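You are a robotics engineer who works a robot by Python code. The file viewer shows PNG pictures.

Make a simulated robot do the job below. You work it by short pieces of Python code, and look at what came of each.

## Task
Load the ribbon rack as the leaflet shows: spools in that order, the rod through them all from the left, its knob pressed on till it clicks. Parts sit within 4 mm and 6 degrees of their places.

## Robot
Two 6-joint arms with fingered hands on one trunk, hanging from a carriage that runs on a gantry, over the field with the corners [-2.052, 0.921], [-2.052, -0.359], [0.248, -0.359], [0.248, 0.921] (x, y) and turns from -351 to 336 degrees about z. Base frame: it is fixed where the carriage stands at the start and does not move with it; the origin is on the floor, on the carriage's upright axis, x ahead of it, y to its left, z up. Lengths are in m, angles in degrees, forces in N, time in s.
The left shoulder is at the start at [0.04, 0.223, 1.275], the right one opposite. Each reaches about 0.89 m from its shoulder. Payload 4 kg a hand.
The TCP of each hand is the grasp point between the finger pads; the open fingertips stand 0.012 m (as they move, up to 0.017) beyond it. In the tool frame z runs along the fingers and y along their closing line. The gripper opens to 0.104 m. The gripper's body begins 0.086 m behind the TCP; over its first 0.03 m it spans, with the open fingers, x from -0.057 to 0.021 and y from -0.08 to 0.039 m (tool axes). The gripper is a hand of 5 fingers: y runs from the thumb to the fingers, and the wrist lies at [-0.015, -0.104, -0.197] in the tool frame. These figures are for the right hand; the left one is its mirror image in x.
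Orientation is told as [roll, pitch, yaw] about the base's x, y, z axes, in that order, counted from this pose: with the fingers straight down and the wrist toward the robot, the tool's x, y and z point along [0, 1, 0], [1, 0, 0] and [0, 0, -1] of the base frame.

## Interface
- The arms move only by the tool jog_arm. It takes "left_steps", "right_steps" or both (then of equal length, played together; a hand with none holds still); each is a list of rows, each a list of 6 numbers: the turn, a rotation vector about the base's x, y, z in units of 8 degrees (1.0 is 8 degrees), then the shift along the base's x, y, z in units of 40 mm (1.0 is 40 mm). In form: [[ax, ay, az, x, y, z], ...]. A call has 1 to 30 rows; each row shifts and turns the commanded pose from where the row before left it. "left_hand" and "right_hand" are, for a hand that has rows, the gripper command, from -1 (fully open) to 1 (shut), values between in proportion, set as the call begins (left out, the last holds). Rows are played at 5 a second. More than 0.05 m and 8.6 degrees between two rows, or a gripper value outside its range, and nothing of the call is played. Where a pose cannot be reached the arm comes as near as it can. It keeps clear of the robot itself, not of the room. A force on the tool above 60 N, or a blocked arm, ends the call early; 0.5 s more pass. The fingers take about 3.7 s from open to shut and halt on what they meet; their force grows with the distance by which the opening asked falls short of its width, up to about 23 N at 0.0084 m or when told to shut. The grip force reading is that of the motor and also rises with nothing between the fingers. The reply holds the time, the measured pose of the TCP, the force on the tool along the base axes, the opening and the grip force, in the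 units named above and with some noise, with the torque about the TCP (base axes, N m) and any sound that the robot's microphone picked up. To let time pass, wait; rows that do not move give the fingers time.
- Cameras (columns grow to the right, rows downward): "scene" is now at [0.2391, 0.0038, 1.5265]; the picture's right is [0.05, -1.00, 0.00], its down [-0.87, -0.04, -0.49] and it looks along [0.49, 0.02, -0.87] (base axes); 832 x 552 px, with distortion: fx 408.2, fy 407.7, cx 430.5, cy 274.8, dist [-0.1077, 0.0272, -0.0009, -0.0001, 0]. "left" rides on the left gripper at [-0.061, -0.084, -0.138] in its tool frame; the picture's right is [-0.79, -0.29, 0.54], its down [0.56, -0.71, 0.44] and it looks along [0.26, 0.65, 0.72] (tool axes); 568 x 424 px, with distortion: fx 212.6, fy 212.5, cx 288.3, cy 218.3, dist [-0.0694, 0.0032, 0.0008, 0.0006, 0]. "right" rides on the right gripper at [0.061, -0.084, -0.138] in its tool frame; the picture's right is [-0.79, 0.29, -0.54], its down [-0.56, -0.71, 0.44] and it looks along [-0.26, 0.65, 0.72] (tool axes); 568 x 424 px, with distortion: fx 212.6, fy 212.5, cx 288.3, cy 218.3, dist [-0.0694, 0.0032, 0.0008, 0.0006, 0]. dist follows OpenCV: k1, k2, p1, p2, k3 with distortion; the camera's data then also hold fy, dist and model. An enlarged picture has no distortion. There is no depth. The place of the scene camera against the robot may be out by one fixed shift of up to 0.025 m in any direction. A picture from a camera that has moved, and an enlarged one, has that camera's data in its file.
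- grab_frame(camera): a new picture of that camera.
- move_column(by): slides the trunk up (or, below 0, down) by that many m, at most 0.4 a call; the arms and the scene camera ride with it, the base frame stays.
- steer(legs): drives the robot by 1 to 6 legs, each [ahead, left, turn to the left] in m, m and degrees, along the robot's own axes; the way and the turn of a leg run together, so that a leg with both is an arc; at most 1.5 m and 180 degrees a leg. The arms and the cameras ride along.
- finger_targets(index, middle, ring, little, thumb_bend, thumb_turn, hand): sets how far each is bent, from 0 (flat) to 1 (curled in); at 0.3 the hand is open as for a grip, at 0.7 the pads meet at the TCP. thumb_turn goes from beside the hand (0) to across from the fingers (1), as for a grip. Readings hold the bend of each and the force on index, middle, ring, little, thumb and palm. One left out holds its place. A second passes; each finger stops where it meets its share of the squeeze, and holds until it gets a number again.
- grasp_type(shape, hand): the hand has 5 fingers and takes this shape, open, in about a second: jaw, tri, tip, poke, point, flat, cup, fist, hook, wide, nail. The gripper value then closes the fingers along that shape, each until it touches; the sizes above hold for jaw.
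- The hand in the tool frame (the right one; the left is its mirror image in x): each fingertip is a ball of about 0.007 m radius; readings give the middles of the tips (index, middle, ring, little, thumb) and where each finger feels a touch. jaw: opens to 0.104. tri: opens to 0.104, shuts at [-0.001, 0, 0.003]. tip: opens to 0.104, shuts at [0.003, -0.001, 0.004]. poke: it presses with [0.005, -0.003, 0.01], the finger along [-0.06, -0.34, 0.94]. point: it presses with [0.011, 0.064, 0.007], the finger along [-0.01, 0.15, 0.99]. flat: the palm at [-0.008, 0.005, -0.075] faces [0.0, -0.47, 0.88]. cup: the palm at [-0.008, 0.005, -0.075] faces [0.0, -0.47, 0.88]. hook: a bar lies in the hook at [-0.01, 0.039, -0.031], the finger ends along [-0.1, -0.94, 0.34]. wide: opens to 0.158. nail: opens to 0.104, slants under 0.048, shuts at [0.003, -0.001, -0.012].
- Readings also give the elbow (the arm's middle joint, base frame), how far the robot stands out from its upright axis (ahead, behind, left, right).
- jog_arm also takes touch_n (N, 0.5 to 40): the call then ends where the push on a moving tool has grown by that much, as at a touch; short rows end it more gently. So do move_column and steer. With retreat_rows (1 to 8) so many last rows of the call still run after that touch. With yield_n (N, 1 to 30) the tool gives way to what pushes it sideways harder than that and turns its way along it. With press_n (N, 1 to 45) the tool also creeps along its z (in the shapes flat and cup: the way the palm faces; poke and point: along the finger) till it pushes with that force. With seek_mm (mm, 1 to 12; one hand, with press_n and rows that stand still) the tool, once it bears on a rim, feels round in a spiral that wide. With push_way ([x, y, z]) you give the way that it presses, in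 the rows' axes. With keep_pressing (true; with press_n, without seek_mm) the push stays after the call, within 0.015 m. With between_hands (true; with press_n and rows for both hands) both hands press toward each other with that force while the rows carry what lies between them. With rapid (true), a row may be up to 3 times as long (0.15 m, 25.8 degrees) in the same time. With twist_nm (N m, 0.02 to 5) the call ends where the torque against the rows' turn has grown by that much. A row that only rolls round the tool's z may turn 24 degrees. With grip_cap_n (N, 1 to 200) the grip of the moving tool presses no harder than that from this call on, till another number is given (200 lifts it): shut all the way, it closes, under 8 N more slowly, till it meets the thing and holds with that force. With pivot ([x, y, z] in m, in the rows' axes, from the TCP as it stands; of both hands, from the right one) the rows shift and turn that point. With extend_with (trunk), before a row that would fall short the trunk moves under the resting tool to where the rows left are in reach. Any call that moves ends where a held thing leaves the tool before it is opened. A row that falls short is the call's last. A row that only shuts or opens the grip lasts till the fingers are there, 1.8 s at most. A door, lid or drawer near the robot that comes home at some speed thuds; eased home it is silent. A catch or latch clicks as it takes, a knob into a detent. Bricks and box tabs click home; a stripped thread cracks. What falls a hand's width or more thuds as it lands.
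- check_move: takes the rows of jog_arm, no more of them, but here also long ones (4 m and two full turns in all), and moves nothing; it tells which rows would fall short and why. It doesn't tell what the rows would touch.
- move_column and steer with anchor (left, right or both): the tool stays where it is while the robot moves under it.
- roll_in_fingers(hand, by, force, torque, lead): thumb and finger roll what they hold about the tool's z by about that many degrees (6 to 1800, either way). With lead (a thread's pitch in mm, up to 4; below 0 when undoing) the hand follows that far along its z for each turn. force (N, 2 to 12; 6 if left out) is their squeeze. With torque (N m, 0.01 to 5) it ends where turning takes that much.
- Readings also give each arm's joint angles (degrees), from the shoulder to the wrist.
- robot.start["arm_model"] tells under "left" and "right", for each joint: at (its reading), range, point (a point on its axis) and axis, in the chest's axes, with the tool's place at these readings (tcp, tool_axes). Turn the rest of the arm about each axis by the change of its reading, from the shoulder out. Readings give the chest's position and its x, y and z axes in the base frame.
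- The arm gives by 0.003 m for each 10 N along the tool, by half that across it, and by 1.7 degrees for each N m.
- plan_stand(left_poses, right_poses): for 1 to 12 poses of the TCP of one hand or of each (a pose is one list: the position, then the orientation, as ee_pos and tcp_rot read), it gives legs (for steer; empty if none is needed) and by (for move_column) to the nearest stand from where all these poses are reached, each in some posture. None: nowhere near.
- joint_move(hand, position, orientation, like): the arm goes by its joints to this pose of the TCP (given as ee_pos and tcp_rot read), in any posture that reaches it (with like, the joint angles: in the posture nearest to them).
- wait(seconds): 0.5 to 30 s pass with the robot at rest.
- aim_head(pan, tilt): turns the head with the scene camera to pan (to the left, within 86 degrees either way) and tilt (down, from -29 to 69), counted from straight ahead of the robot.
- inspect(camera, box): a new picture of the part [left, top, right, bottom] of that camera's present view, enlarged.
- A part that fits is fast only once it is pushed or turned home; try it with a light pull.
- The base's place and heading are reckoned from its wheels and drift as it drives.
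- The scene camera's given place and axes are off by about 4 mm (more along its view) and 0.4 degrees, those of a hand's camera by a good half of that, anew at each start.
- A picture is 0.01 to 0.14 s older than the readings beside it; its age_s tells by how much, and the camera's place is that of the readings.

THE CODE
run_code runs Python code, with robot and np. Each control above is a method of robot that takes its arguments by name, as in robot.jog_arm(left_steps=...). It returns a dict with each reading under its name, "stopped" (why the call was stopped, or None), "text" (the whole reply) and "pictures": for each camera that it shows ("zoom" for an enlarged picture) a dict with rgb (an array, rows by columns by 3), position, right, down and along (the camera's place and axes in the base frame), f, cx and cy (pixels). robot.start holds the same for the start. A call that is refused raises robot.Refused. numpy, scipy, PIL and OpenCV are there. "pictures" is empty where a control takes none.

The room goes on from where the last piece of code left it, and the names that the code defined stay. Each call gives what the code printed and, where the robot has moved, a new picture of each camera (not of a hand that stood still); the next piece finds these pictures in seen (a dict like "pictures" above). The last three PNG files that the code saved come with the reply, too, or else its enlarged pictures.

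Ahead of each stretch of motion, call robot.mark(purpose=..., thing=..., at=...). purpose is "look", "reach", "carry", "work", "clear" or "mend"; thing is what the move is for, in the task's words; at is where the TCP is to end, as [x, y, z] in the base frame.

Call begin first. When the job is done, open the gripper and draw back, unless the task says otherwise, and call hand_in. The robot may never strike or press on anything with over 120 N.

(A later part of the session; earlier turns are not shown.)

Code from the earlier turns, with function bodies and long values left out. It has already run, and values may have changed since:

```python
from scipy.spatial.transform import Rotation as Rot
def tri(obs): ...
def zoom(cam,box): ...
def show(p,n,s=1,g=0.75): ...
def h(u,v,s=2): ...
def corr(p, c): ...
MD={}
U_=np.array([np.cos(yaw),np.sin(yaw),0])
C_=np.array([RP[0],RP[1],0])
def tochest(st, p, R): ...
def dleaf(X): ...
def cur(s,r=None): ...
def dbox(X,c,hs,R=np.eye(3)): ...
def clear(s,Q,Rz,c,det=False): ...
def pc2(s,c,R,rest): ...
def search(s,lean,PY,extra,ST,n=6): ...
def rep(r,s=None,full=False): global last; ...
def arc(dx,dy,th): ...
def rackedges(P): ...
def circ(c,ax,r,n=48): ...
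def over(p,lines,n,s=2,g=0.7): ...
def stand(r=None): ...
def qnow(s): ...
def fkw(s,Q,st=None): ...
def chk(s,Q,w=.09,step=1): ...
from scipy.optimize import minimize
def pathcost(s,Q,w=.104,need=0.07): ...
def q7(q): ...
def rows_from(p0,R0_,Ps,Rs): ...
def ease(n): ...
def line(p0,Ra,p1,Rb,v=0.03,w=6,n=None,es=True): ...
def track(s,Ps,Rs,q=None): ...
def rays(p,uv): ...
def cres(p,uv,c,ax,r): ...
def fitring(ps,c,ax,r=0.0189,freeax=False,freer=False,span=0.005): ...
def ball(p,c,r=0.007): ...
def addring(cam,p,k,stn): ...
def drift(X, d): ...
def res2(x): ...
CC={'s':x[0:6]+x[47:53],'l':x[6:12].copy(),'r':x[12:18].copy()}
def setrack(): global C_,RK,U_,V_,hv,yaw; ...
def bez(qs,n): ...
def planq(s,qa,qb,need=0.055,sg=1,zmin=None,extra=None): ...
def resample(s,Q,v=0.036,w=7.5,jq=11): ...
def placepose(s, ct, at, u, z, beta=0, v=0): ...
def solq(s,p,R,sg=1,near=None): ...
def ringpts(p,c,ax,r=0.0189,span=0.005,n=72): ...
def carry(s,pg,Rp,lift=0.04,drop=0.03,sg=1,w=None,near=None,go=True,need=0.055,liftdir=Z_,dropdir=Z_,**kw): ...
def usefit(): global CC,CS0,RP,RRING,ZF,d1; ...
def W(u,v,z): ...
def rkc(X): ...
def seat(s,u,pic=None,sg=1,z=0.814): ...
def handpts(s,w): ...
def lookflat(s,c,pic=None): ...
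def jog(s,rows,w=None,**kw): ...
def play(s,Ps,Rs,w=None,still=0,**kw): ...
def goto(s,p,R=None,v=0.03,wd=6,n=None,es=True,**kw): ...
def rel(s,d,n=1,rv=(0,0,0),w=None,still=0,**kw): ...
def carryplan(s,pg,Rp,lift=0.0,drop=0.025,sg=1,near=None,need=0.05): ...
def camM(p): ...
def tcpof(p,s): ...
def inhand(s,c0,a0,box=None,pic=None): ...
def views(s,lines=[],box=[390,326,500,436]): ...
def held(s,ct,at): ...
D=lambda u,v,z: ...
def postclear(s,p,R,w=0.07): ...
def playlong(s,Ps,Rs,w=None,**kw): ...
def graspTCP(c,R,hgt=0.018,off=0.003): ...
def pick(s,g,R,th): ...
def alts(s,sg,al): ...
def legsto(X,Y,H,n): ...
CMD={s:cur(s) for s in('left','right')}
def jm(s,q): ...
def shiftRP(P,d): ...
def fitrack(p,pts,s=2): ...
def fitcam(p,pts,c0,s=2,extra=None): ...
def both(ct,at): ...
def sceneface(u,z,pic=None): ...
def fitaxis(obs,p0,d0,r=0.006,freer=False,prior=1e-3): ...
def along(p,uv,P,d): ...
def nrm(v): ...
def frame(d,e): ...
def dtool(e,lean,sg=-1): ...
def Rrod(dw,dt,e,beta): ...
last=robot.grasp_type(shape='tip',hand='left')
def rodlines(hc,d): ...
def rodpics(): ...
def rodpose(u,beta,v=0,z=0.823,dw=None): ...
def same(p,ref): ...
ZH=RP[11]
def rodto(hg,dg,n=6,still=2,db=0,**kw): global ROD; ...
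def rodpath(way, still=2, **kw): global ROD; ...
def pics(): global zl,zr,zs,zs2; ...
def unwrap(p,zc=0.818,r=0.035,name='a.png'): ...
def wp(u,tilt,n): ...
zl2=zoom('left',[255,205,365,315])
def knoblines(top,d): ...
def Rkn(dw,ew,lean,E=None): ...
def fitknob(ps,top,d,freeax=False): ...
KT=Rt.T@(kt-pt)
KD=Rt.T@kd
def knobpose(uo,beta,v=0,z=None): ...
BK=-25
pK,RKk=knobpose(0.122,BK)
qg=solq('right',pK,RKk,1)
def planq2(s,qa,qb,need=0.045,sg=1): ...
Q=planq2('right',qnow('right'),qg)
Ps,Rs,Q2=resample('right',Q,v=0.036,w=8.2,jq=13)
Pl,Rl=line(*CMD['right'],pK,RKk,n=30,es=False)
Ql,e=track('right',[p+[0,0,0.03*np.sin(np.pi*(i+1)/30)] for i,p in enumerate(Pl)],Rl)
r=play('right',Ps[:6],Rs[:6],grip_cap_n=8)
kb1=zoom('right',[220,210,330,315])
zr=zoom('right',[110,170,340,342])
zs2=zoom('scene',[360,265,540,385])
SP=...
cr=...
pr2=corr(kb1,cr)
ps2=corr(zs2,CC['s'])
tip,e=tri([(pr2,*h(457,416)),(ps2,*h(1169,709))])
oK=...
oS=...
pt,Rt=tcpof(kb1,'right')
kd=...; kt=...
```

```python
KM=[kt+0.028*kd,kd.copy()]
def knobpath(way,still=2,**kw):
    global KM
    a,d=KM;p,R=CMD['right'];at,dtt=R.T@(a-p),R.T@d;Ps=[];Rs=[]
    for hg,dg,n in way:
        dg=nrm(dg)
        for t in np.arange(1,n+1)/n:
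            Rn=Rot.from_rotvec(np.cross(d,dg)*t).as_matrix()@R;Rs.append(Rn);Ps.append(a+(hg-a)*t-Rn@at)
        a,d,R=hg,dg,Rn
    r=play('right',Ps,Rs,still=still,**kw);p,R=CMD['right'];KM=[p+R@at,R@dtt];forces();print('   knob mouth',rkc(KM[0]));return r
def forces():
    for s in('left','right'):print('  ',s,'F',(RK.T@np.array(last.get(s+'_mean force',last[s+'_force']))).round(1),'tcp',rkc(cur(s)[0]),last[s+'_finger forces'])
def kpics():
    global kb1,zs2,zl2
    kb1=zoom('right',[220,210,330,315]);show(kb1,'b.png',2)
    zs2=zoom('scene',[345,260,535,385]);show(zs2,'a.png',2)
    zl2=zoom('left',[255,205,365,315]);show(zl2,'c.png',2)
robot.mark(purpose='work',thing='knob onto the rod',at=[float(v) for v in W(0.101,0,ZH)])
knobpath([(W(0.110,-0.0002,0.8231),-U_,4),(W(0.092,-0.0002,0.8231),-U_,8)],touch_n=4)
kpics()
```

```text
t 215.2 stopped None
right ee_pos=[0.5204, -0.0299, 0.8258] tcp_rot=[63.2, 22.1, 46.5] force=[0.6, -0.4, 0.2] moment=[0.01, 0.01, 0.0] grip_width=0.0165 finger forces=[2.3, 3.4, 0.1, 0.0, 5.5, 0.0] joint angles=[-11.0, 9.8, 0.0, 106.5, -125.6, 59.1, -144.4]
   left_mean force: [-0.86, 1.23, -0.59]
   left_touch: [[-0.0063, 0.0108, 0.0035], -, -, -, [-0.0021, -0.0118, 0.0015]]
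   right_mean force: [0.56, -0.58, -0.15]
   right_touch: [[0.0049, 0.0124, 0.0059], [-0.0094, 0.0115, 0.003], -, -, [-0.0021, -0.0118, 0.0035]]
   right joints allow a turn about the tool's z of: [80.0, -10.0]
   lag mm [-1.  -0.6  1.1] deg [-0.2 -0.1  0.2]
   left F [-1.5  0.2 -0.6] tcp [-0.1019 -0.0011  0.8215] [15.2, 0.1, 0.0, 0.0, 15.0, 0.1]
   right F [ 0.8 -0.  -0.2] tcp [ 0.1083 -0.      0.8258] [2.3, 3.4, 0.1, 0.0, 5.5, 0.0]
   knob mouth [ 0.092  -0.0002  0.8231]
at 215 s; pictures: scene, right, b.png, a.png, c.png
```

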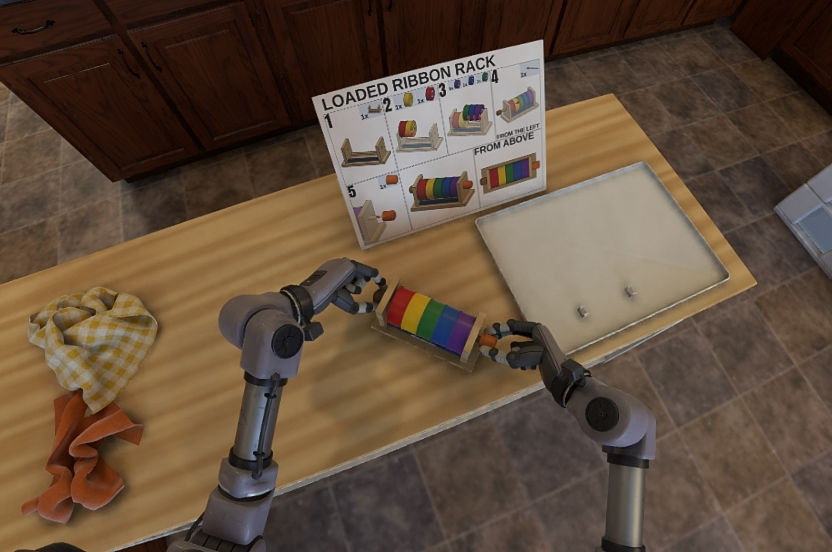

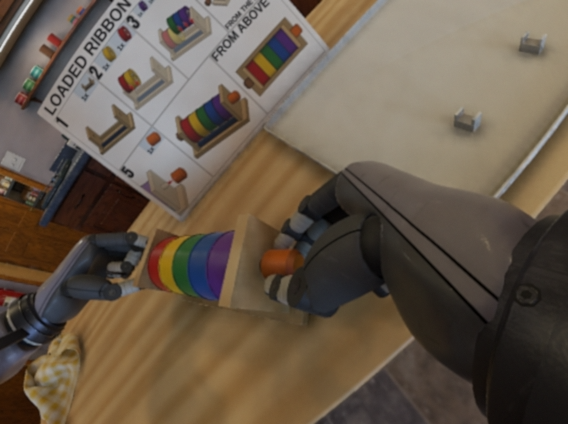

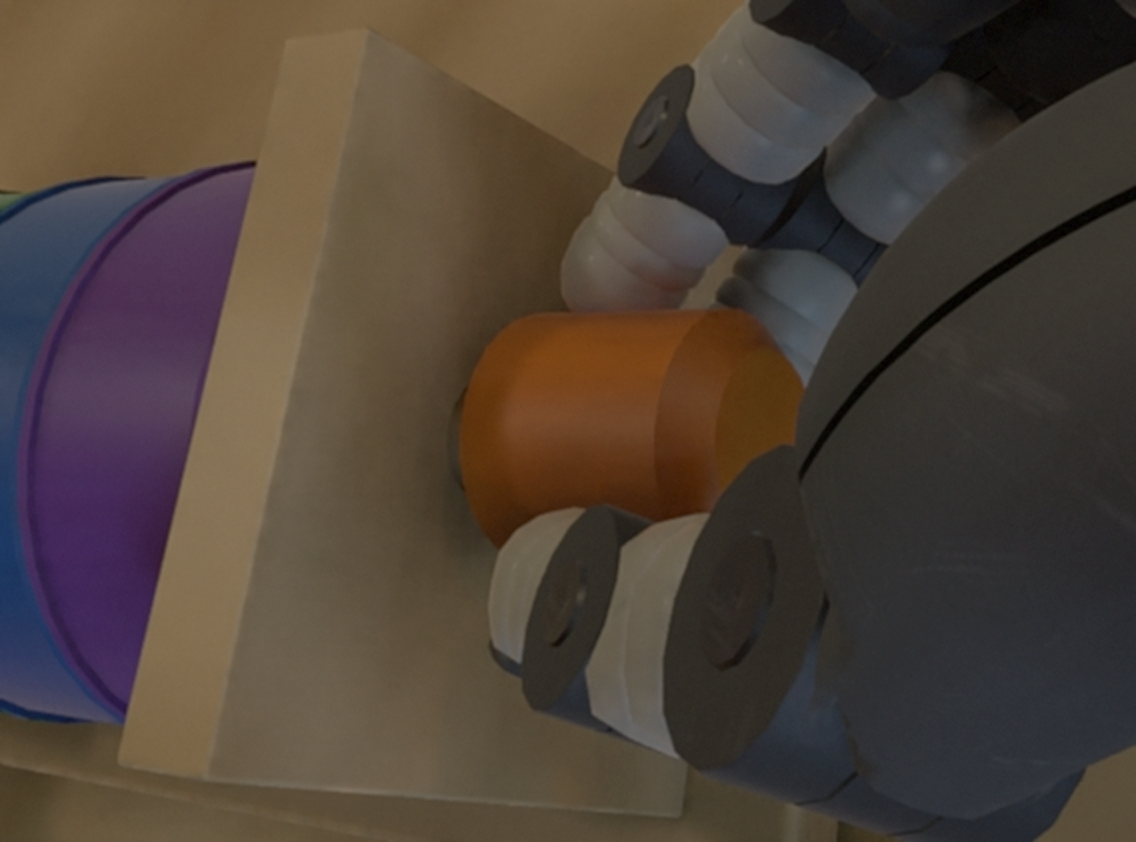

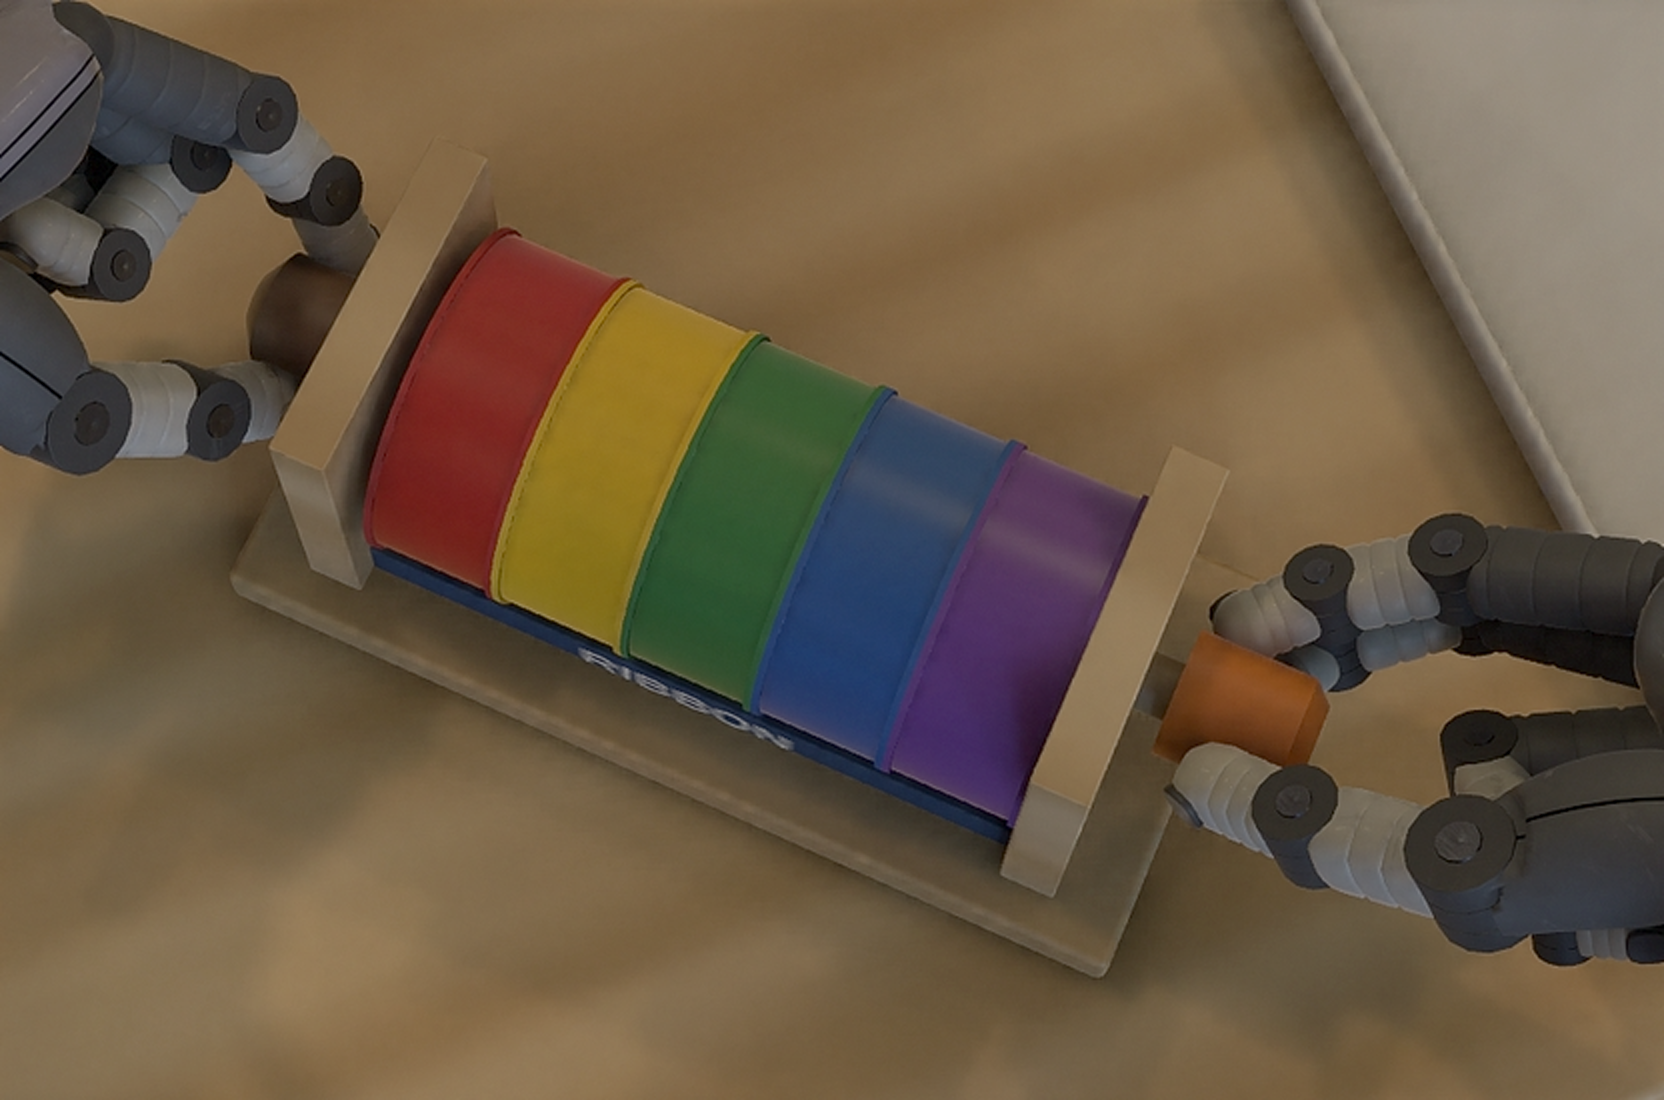

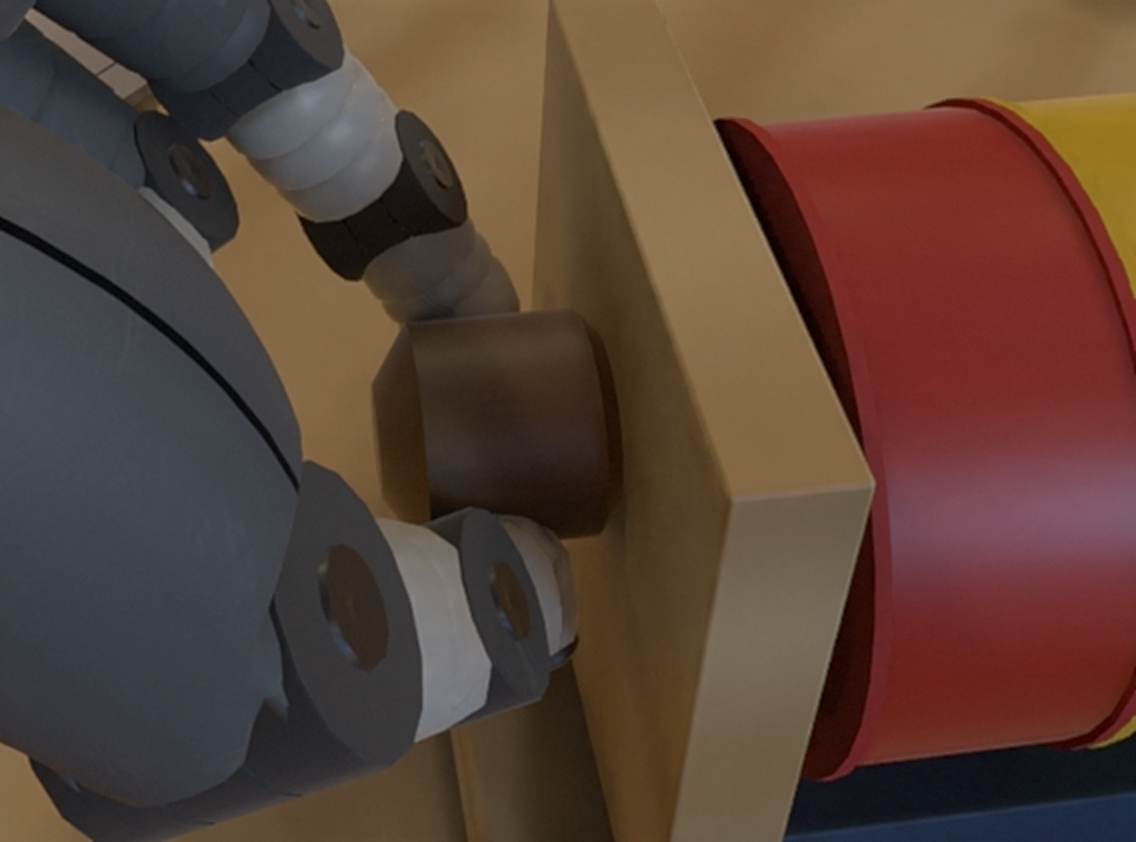

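```python
r=knobpath([(W(0.0830,0.0002,0.8229),-U_,9)],touch_n=14,grip_cap_n=24)
kpics()
```

```text
t 217.6 stopped None
right ee_pos=[0.5143, -0.0246, 0.8253] tcp_rot=[63.2, 22.1, 46.5] force=[3.7, -3.3, 2.2] moment=[0.02, 0.03, -0.01] grip_width=0.0163 finger forces=[11.4, 12.5, 0.0, 0.0, 23.1, 0.0] joint angles=[-10.9, 8.4, 0.0, 106.6, -126.9, 59.5, -144.6]
   left_mean force: [-2.84, 3.04, -0.58]
   left_touch: [[-0.0057, 0.0108, 0.0033], -, -, -, [-0.0011, -0.0114, 0.0014]]
   right_mean force: [3.97, -3.95, 2.33]
   right_touch: [[0.0049, 0.0126, 0.0054], [-0.0091, 0.0121, 0.0029], -, -, [-0.002, -0.011, 0.0027]]
   right joints allow a turn about the tool's z of: [80.0, -10.0]
   heard: snap
   lag mm [-1.1 -2.1  0.8] deg [-0.2 -0.1  0.2]
   left F [-4.2  0.1 -0.6] tcp [-0.102  -0.001   0.8216] [15.1, 0.1, 0.0, 0.0, 15.1, 0.1]
   right F [5.6 0.1 2.3] tcp [ 0.1002 -0.0007  0.8253] [11.4, 12.5, 0.0, 0.0, 23.1, 0.0]
   knob mouth [0.083  0.0002 0.8229]
at 218 s; pictures: scene, right, b.png, a.png, c.png
```

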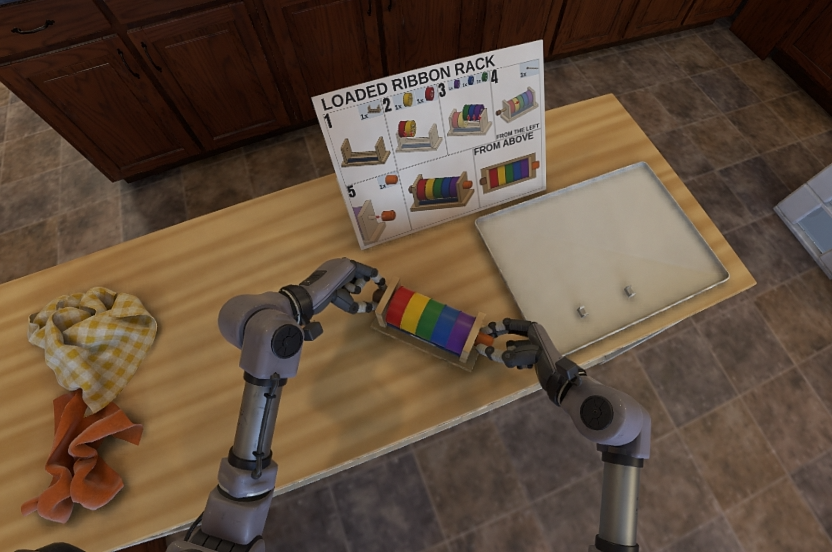

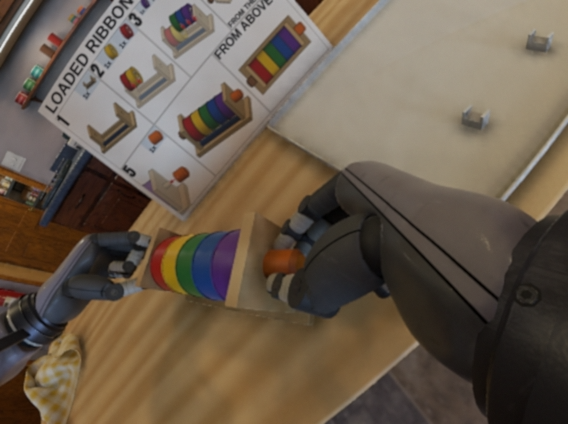

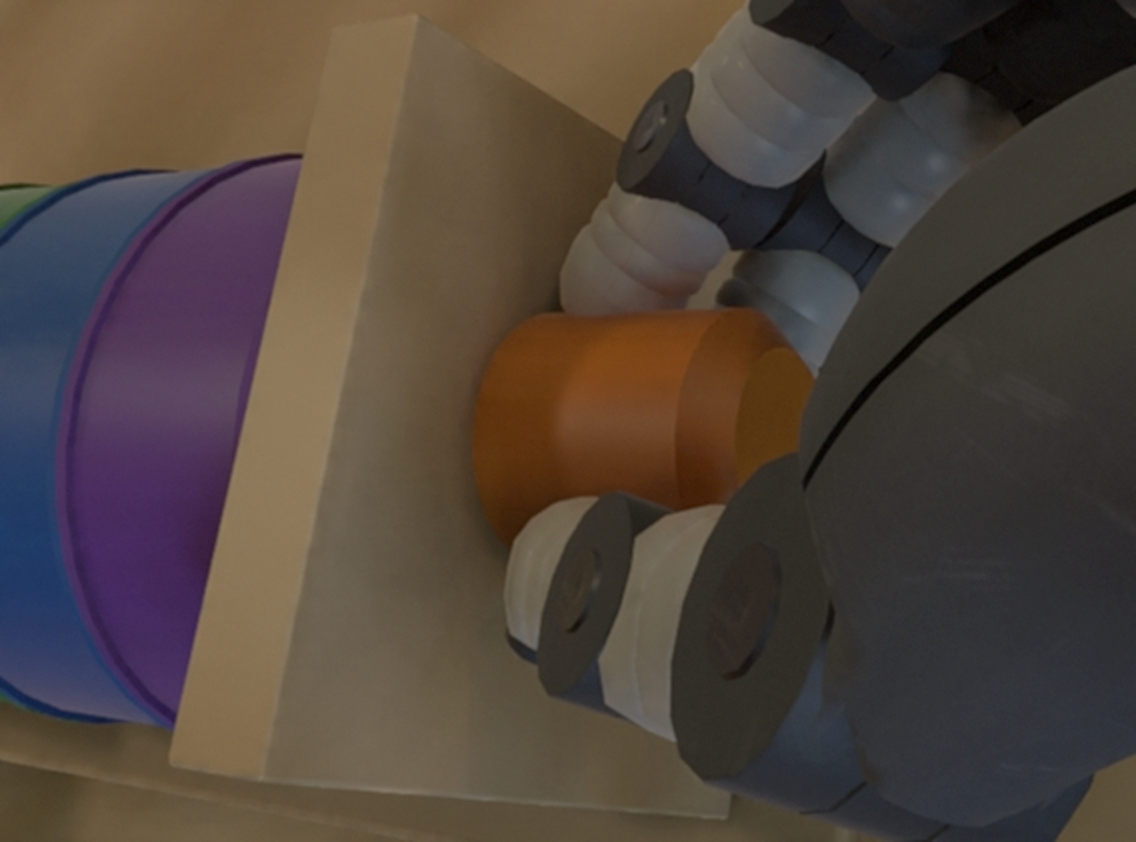

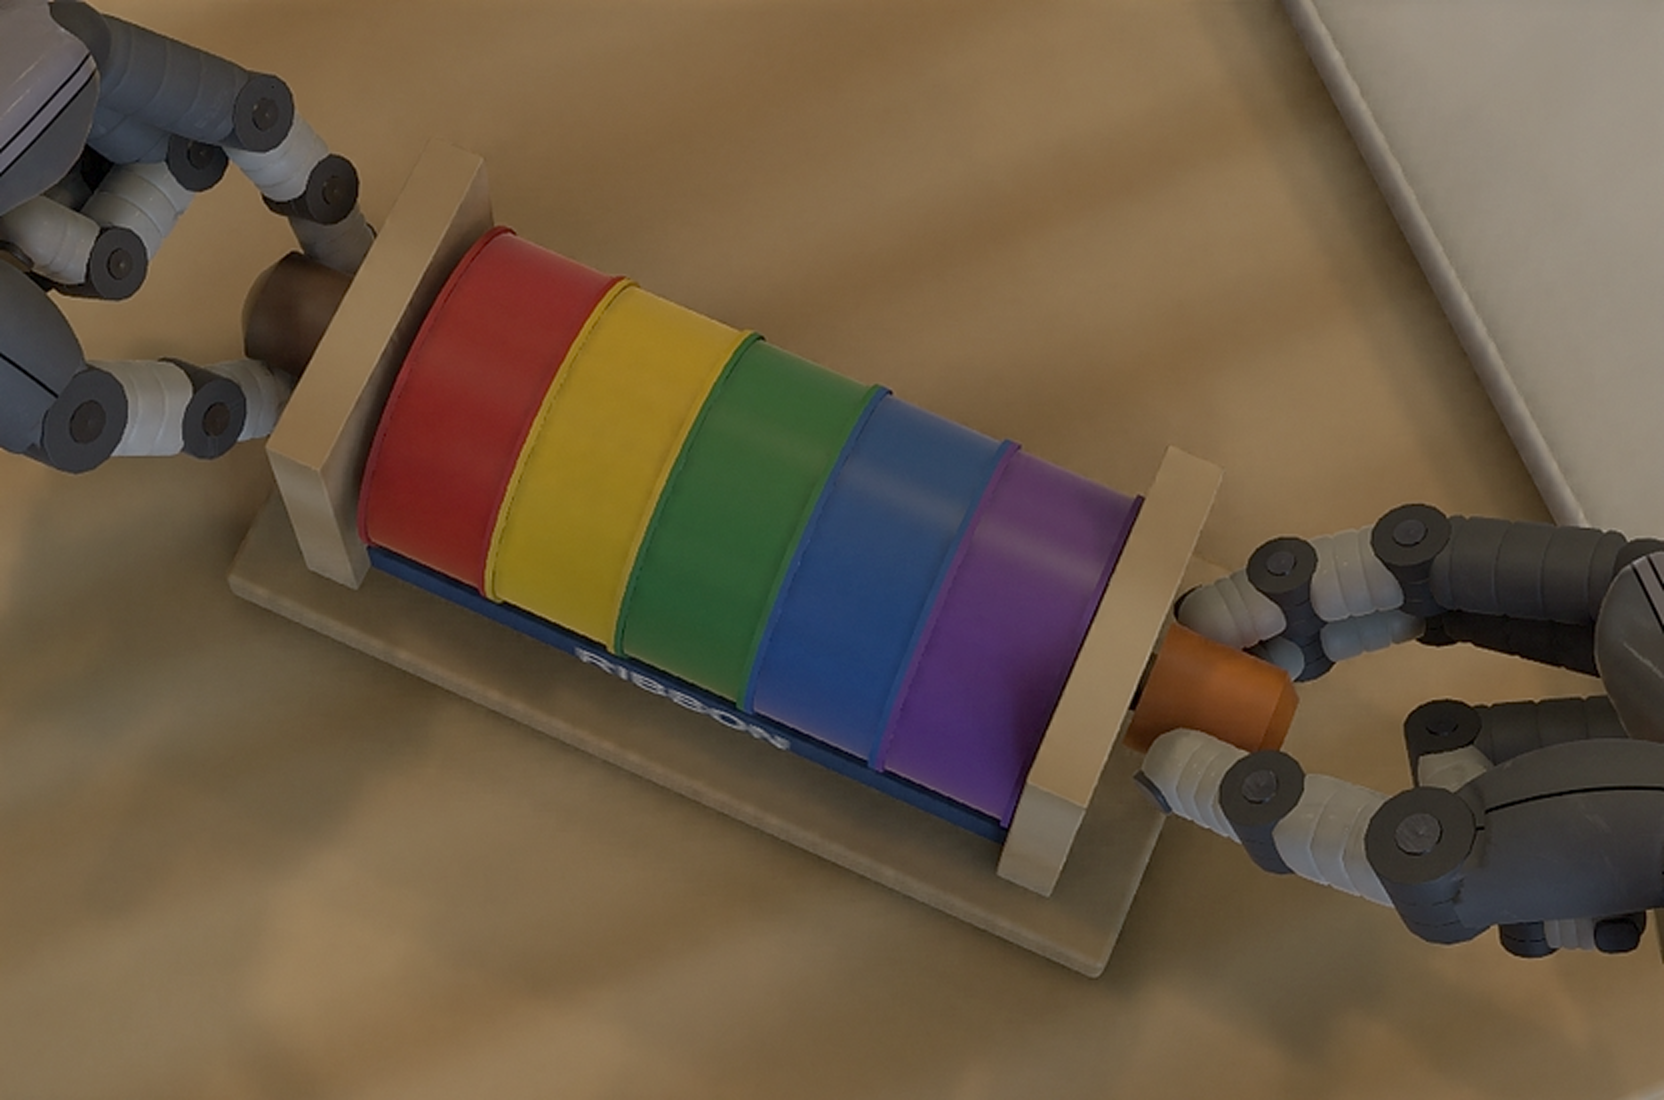

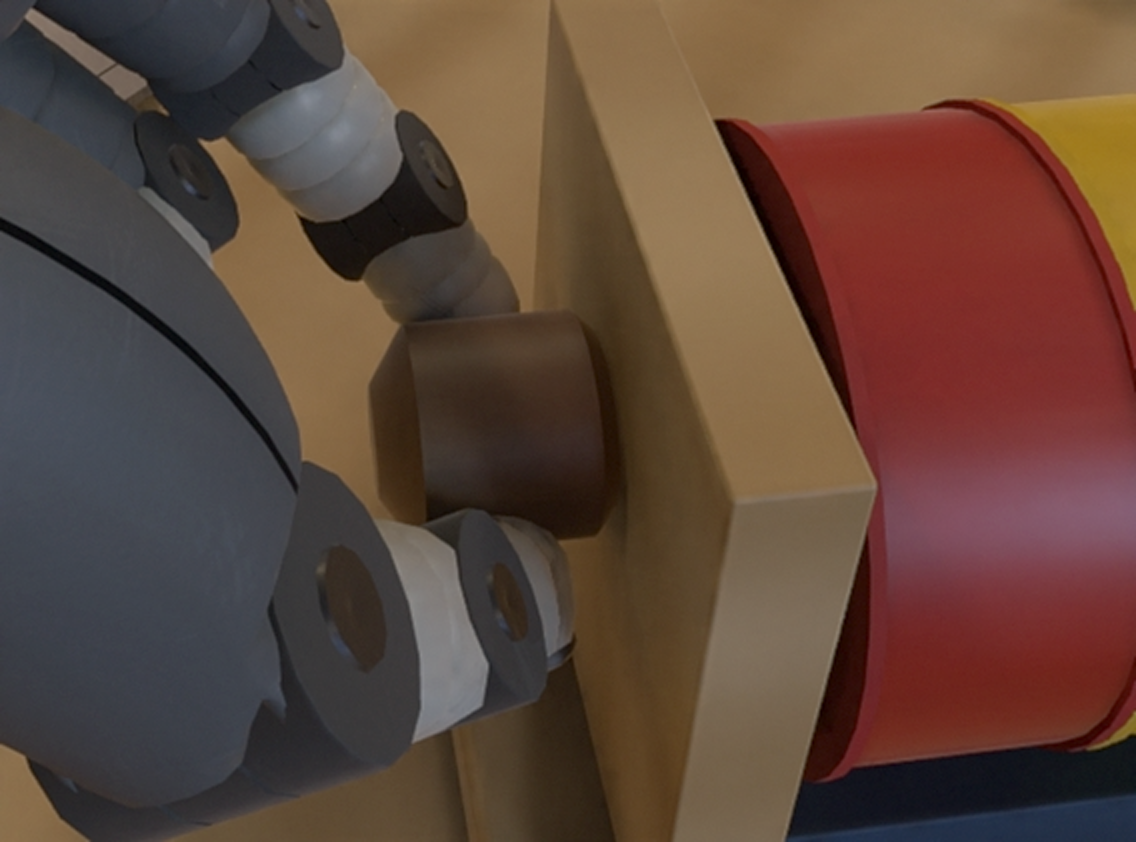

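```python
robot.mark(purpose='work',thing='knob, light pull to check it',at=[float(v) for v in CMD['right'][0]+U_*0.004])
rel('right',U_*0.004+[0,0,0.0004],n=4,still=3,touch_n=9);forces()
kpics()
```

```text
t 219.2 stopped None
right ee_pos=[0.5165, -0.026, 0.8248] tcp_rot=[63.2, 22.1, 46.5] force=[-0.6, -0.8, -0.2] moment=[0.01, -0.04, -0.03] grip_width=0.0155 finger forces=[7.7, 9.2, 0.0, 0.1, 14.6, 0.1] joint angles=[-11.0, 8.8, 0.0, 106.6, -126.6, 59.4, -144.5]
   left_mean force: [-0.73, 0.74, -0.3]
   left_touch: [[-0.0053, 0.0112, 0.003], -, -, -, [-0.0022, -0.0116, 0.0019]]
   right_mean force: [-0.48, 0.09, -0.54]
   right_touch: [[0.005, 0.0121, 0.0045], [-0.0091, 0.0117, 0.003], -, -, [-0.0002, -0.0112, 0.0034]]
   right joints allow a turn about the tool's z of: [80.0, -10.0]
   lag mm [-1.7 -0.6 -0.1] deg [-0.2 -0.1  0.2]
   left F [-1.  -0.  -0.3] tcp [-0.1019 -0.0011  0.8215] [15.4, 0.0, 0.1, 0.0, 14.7, 0.1]
   right F [-0.4 -0.3 -0.5] tcp [ 0.1028 -0.0001  0.8248] [7.7, 9.2, 0.0, 0.1, 14.6, 0.1]
at 219 s; pictures: scene, b.png, a.png, c.png
```

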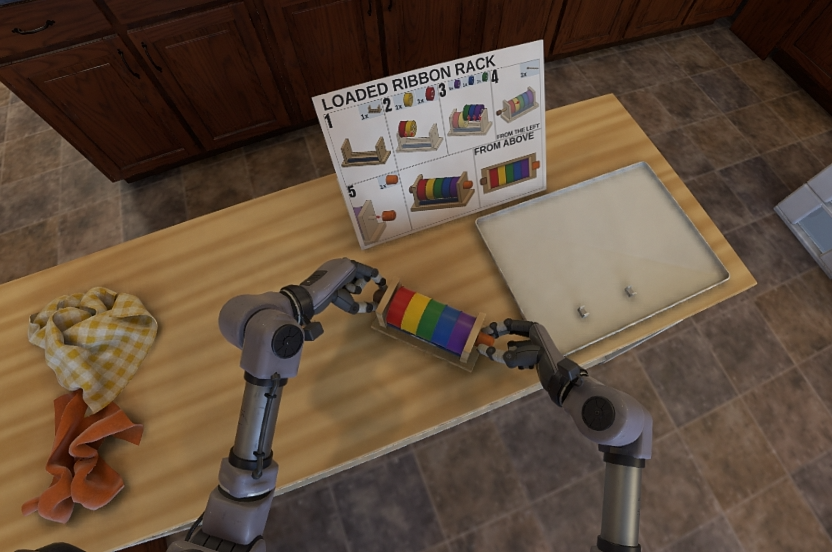

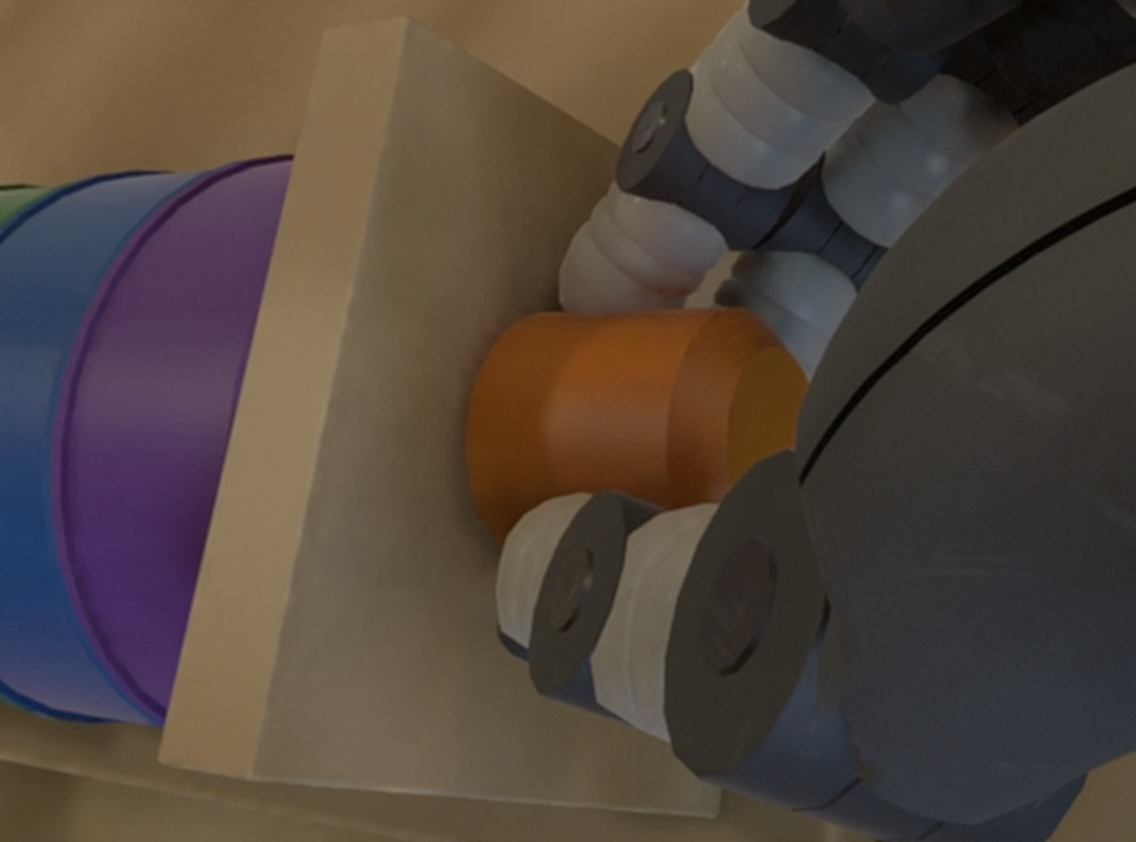

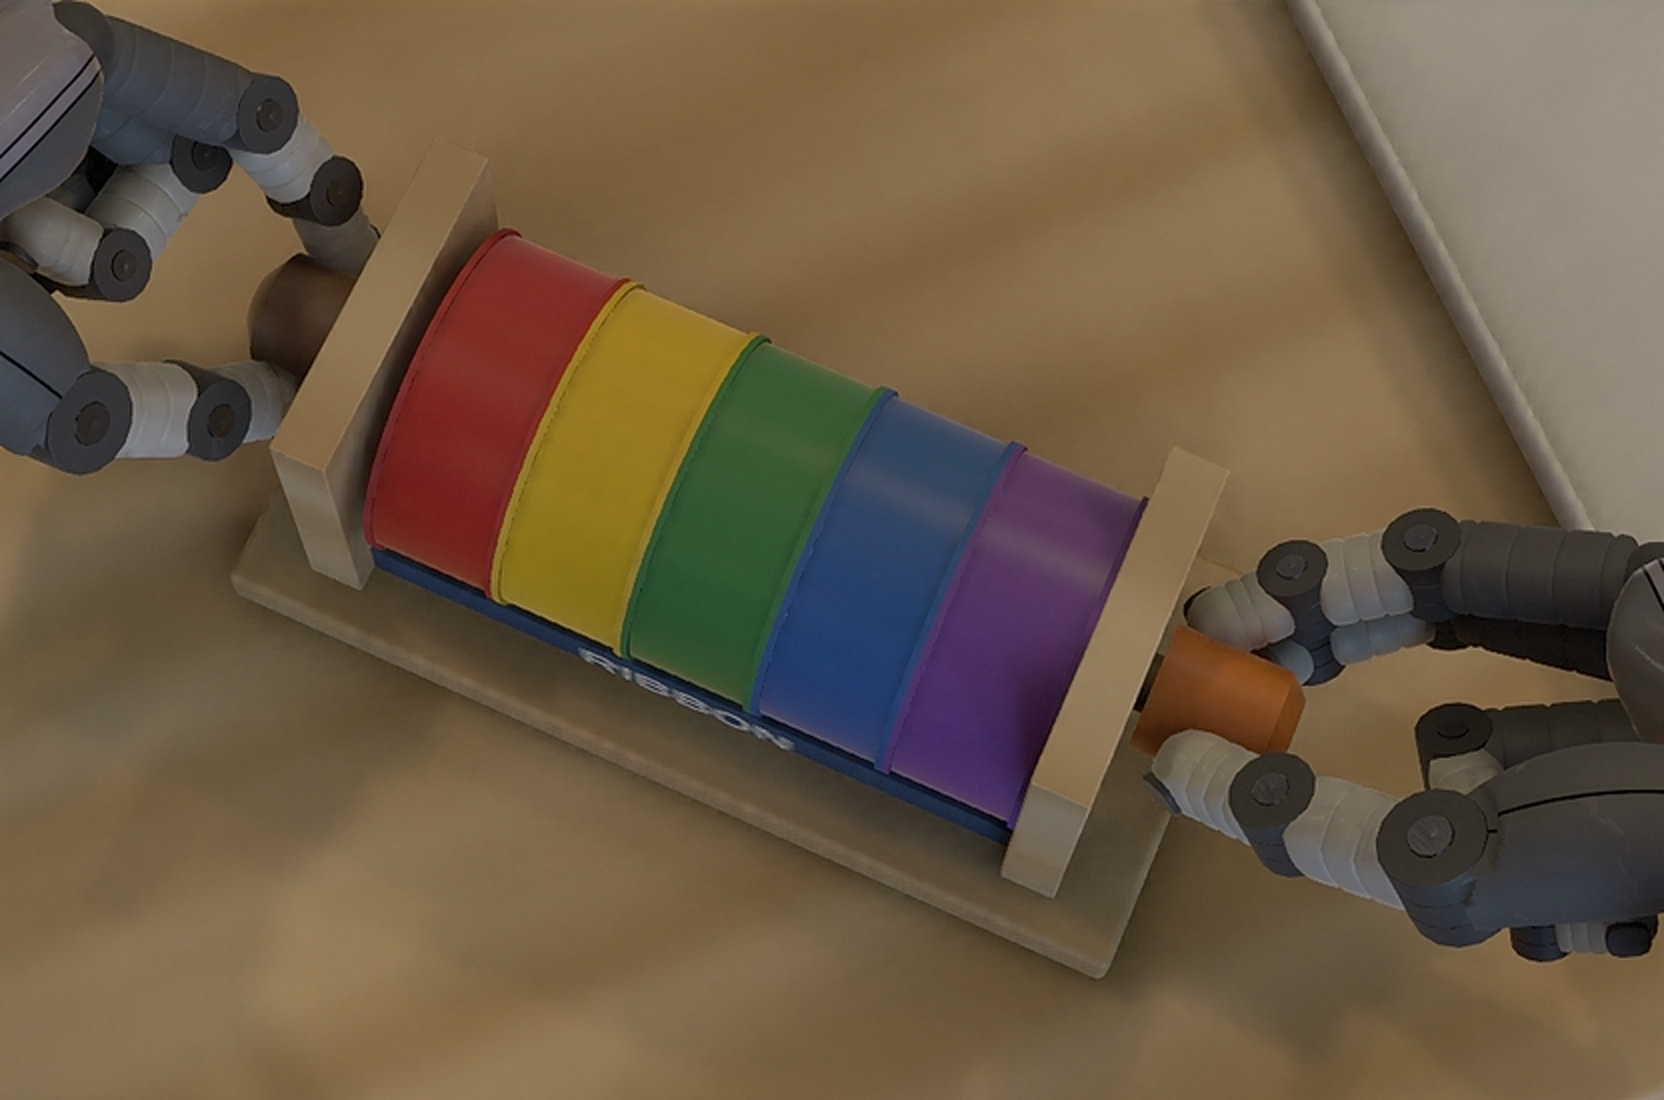

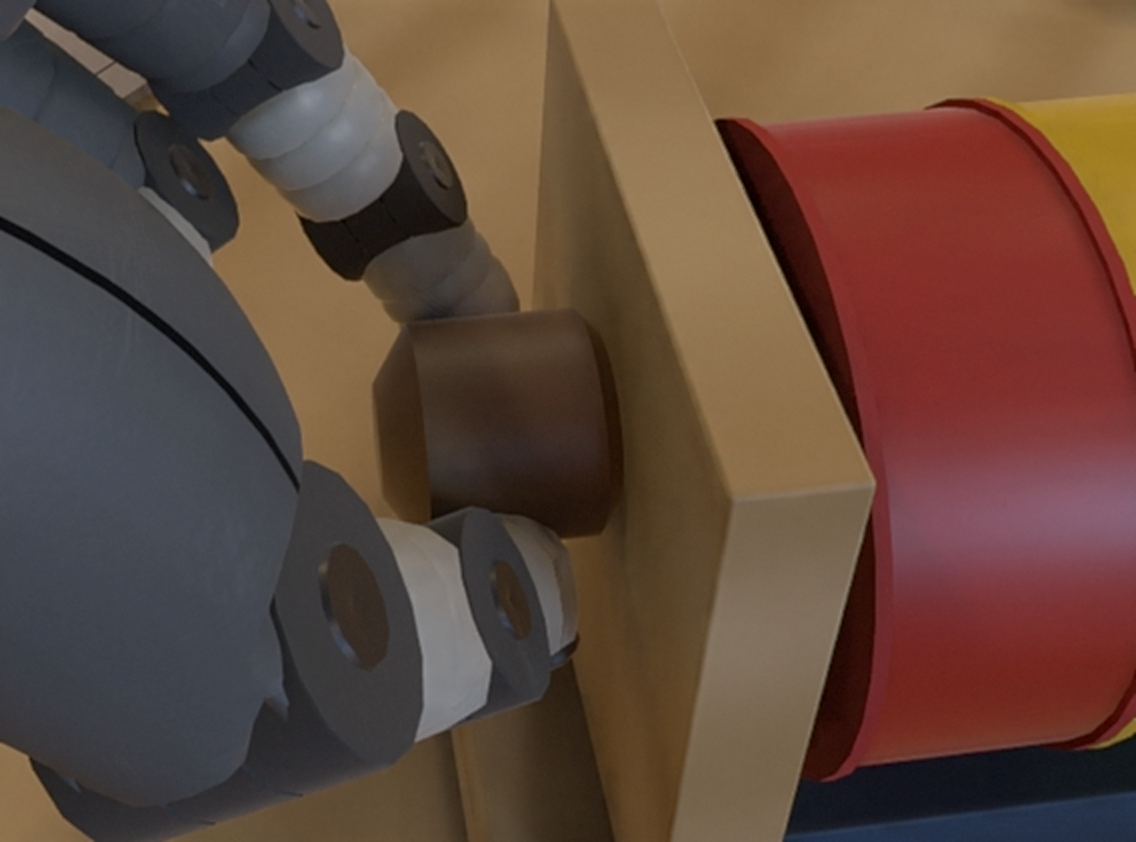

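```python
rel('right',U_*0.0027,n=3,still=3,touch_n=5);forces()
kpics()
```

```text
t 220.6 stopped None
right ee_pos=[0.5167, -0.028, 0.8254] tcp_rot=[63.6, 22.0, 46.5] force=[-3.5, 3.5, -0.4] moment=[0.07, 0.03, 0.01] grip_width=0.0144 finger forces=[11.2, 13.0, 0.1, 0.1, 21.4, 0.0] joint angles=[-11.1, 9.2, 0.0, 106.5, -125.7, 59.0, -144.8]
   left_mean force: [1.31, -2.0, -0.26]
   left_touch: [[-0.0065, 0.0107, 0.0031], -, -, -, [-0.0022, -0.0125, 0.0021]]
   right_mean force: [-3.3, 4.08, -0.06]
   right_touch: [[0.0048, 0.0124, 0.0046], [-0.009, 0.0119, 0.0027], -, -, [-0.0015, -0.0104, 0.0034]]
   right joints allow a turn about the tool's z of: [80.0, -10.0]
   lag mm [-3.4 -0.7  0.5] deg [0.1 0.1 0. ]
   left F [ 2.3 -0.5 -0.3] tcp [-0.1012 -0.0017  0.8198] [15.1, 0.0, 0.1, 0.1, 14.9, 0.0]
   right F [-5.2  0.5 -0.1] tcp [ 0.1043 -0.0014  0.8254] [11.2, 13.0, 0.1, 0.1, 21.4, 0.0]
at 221 s; pictures: scene, b.png, a.png, c.png
```

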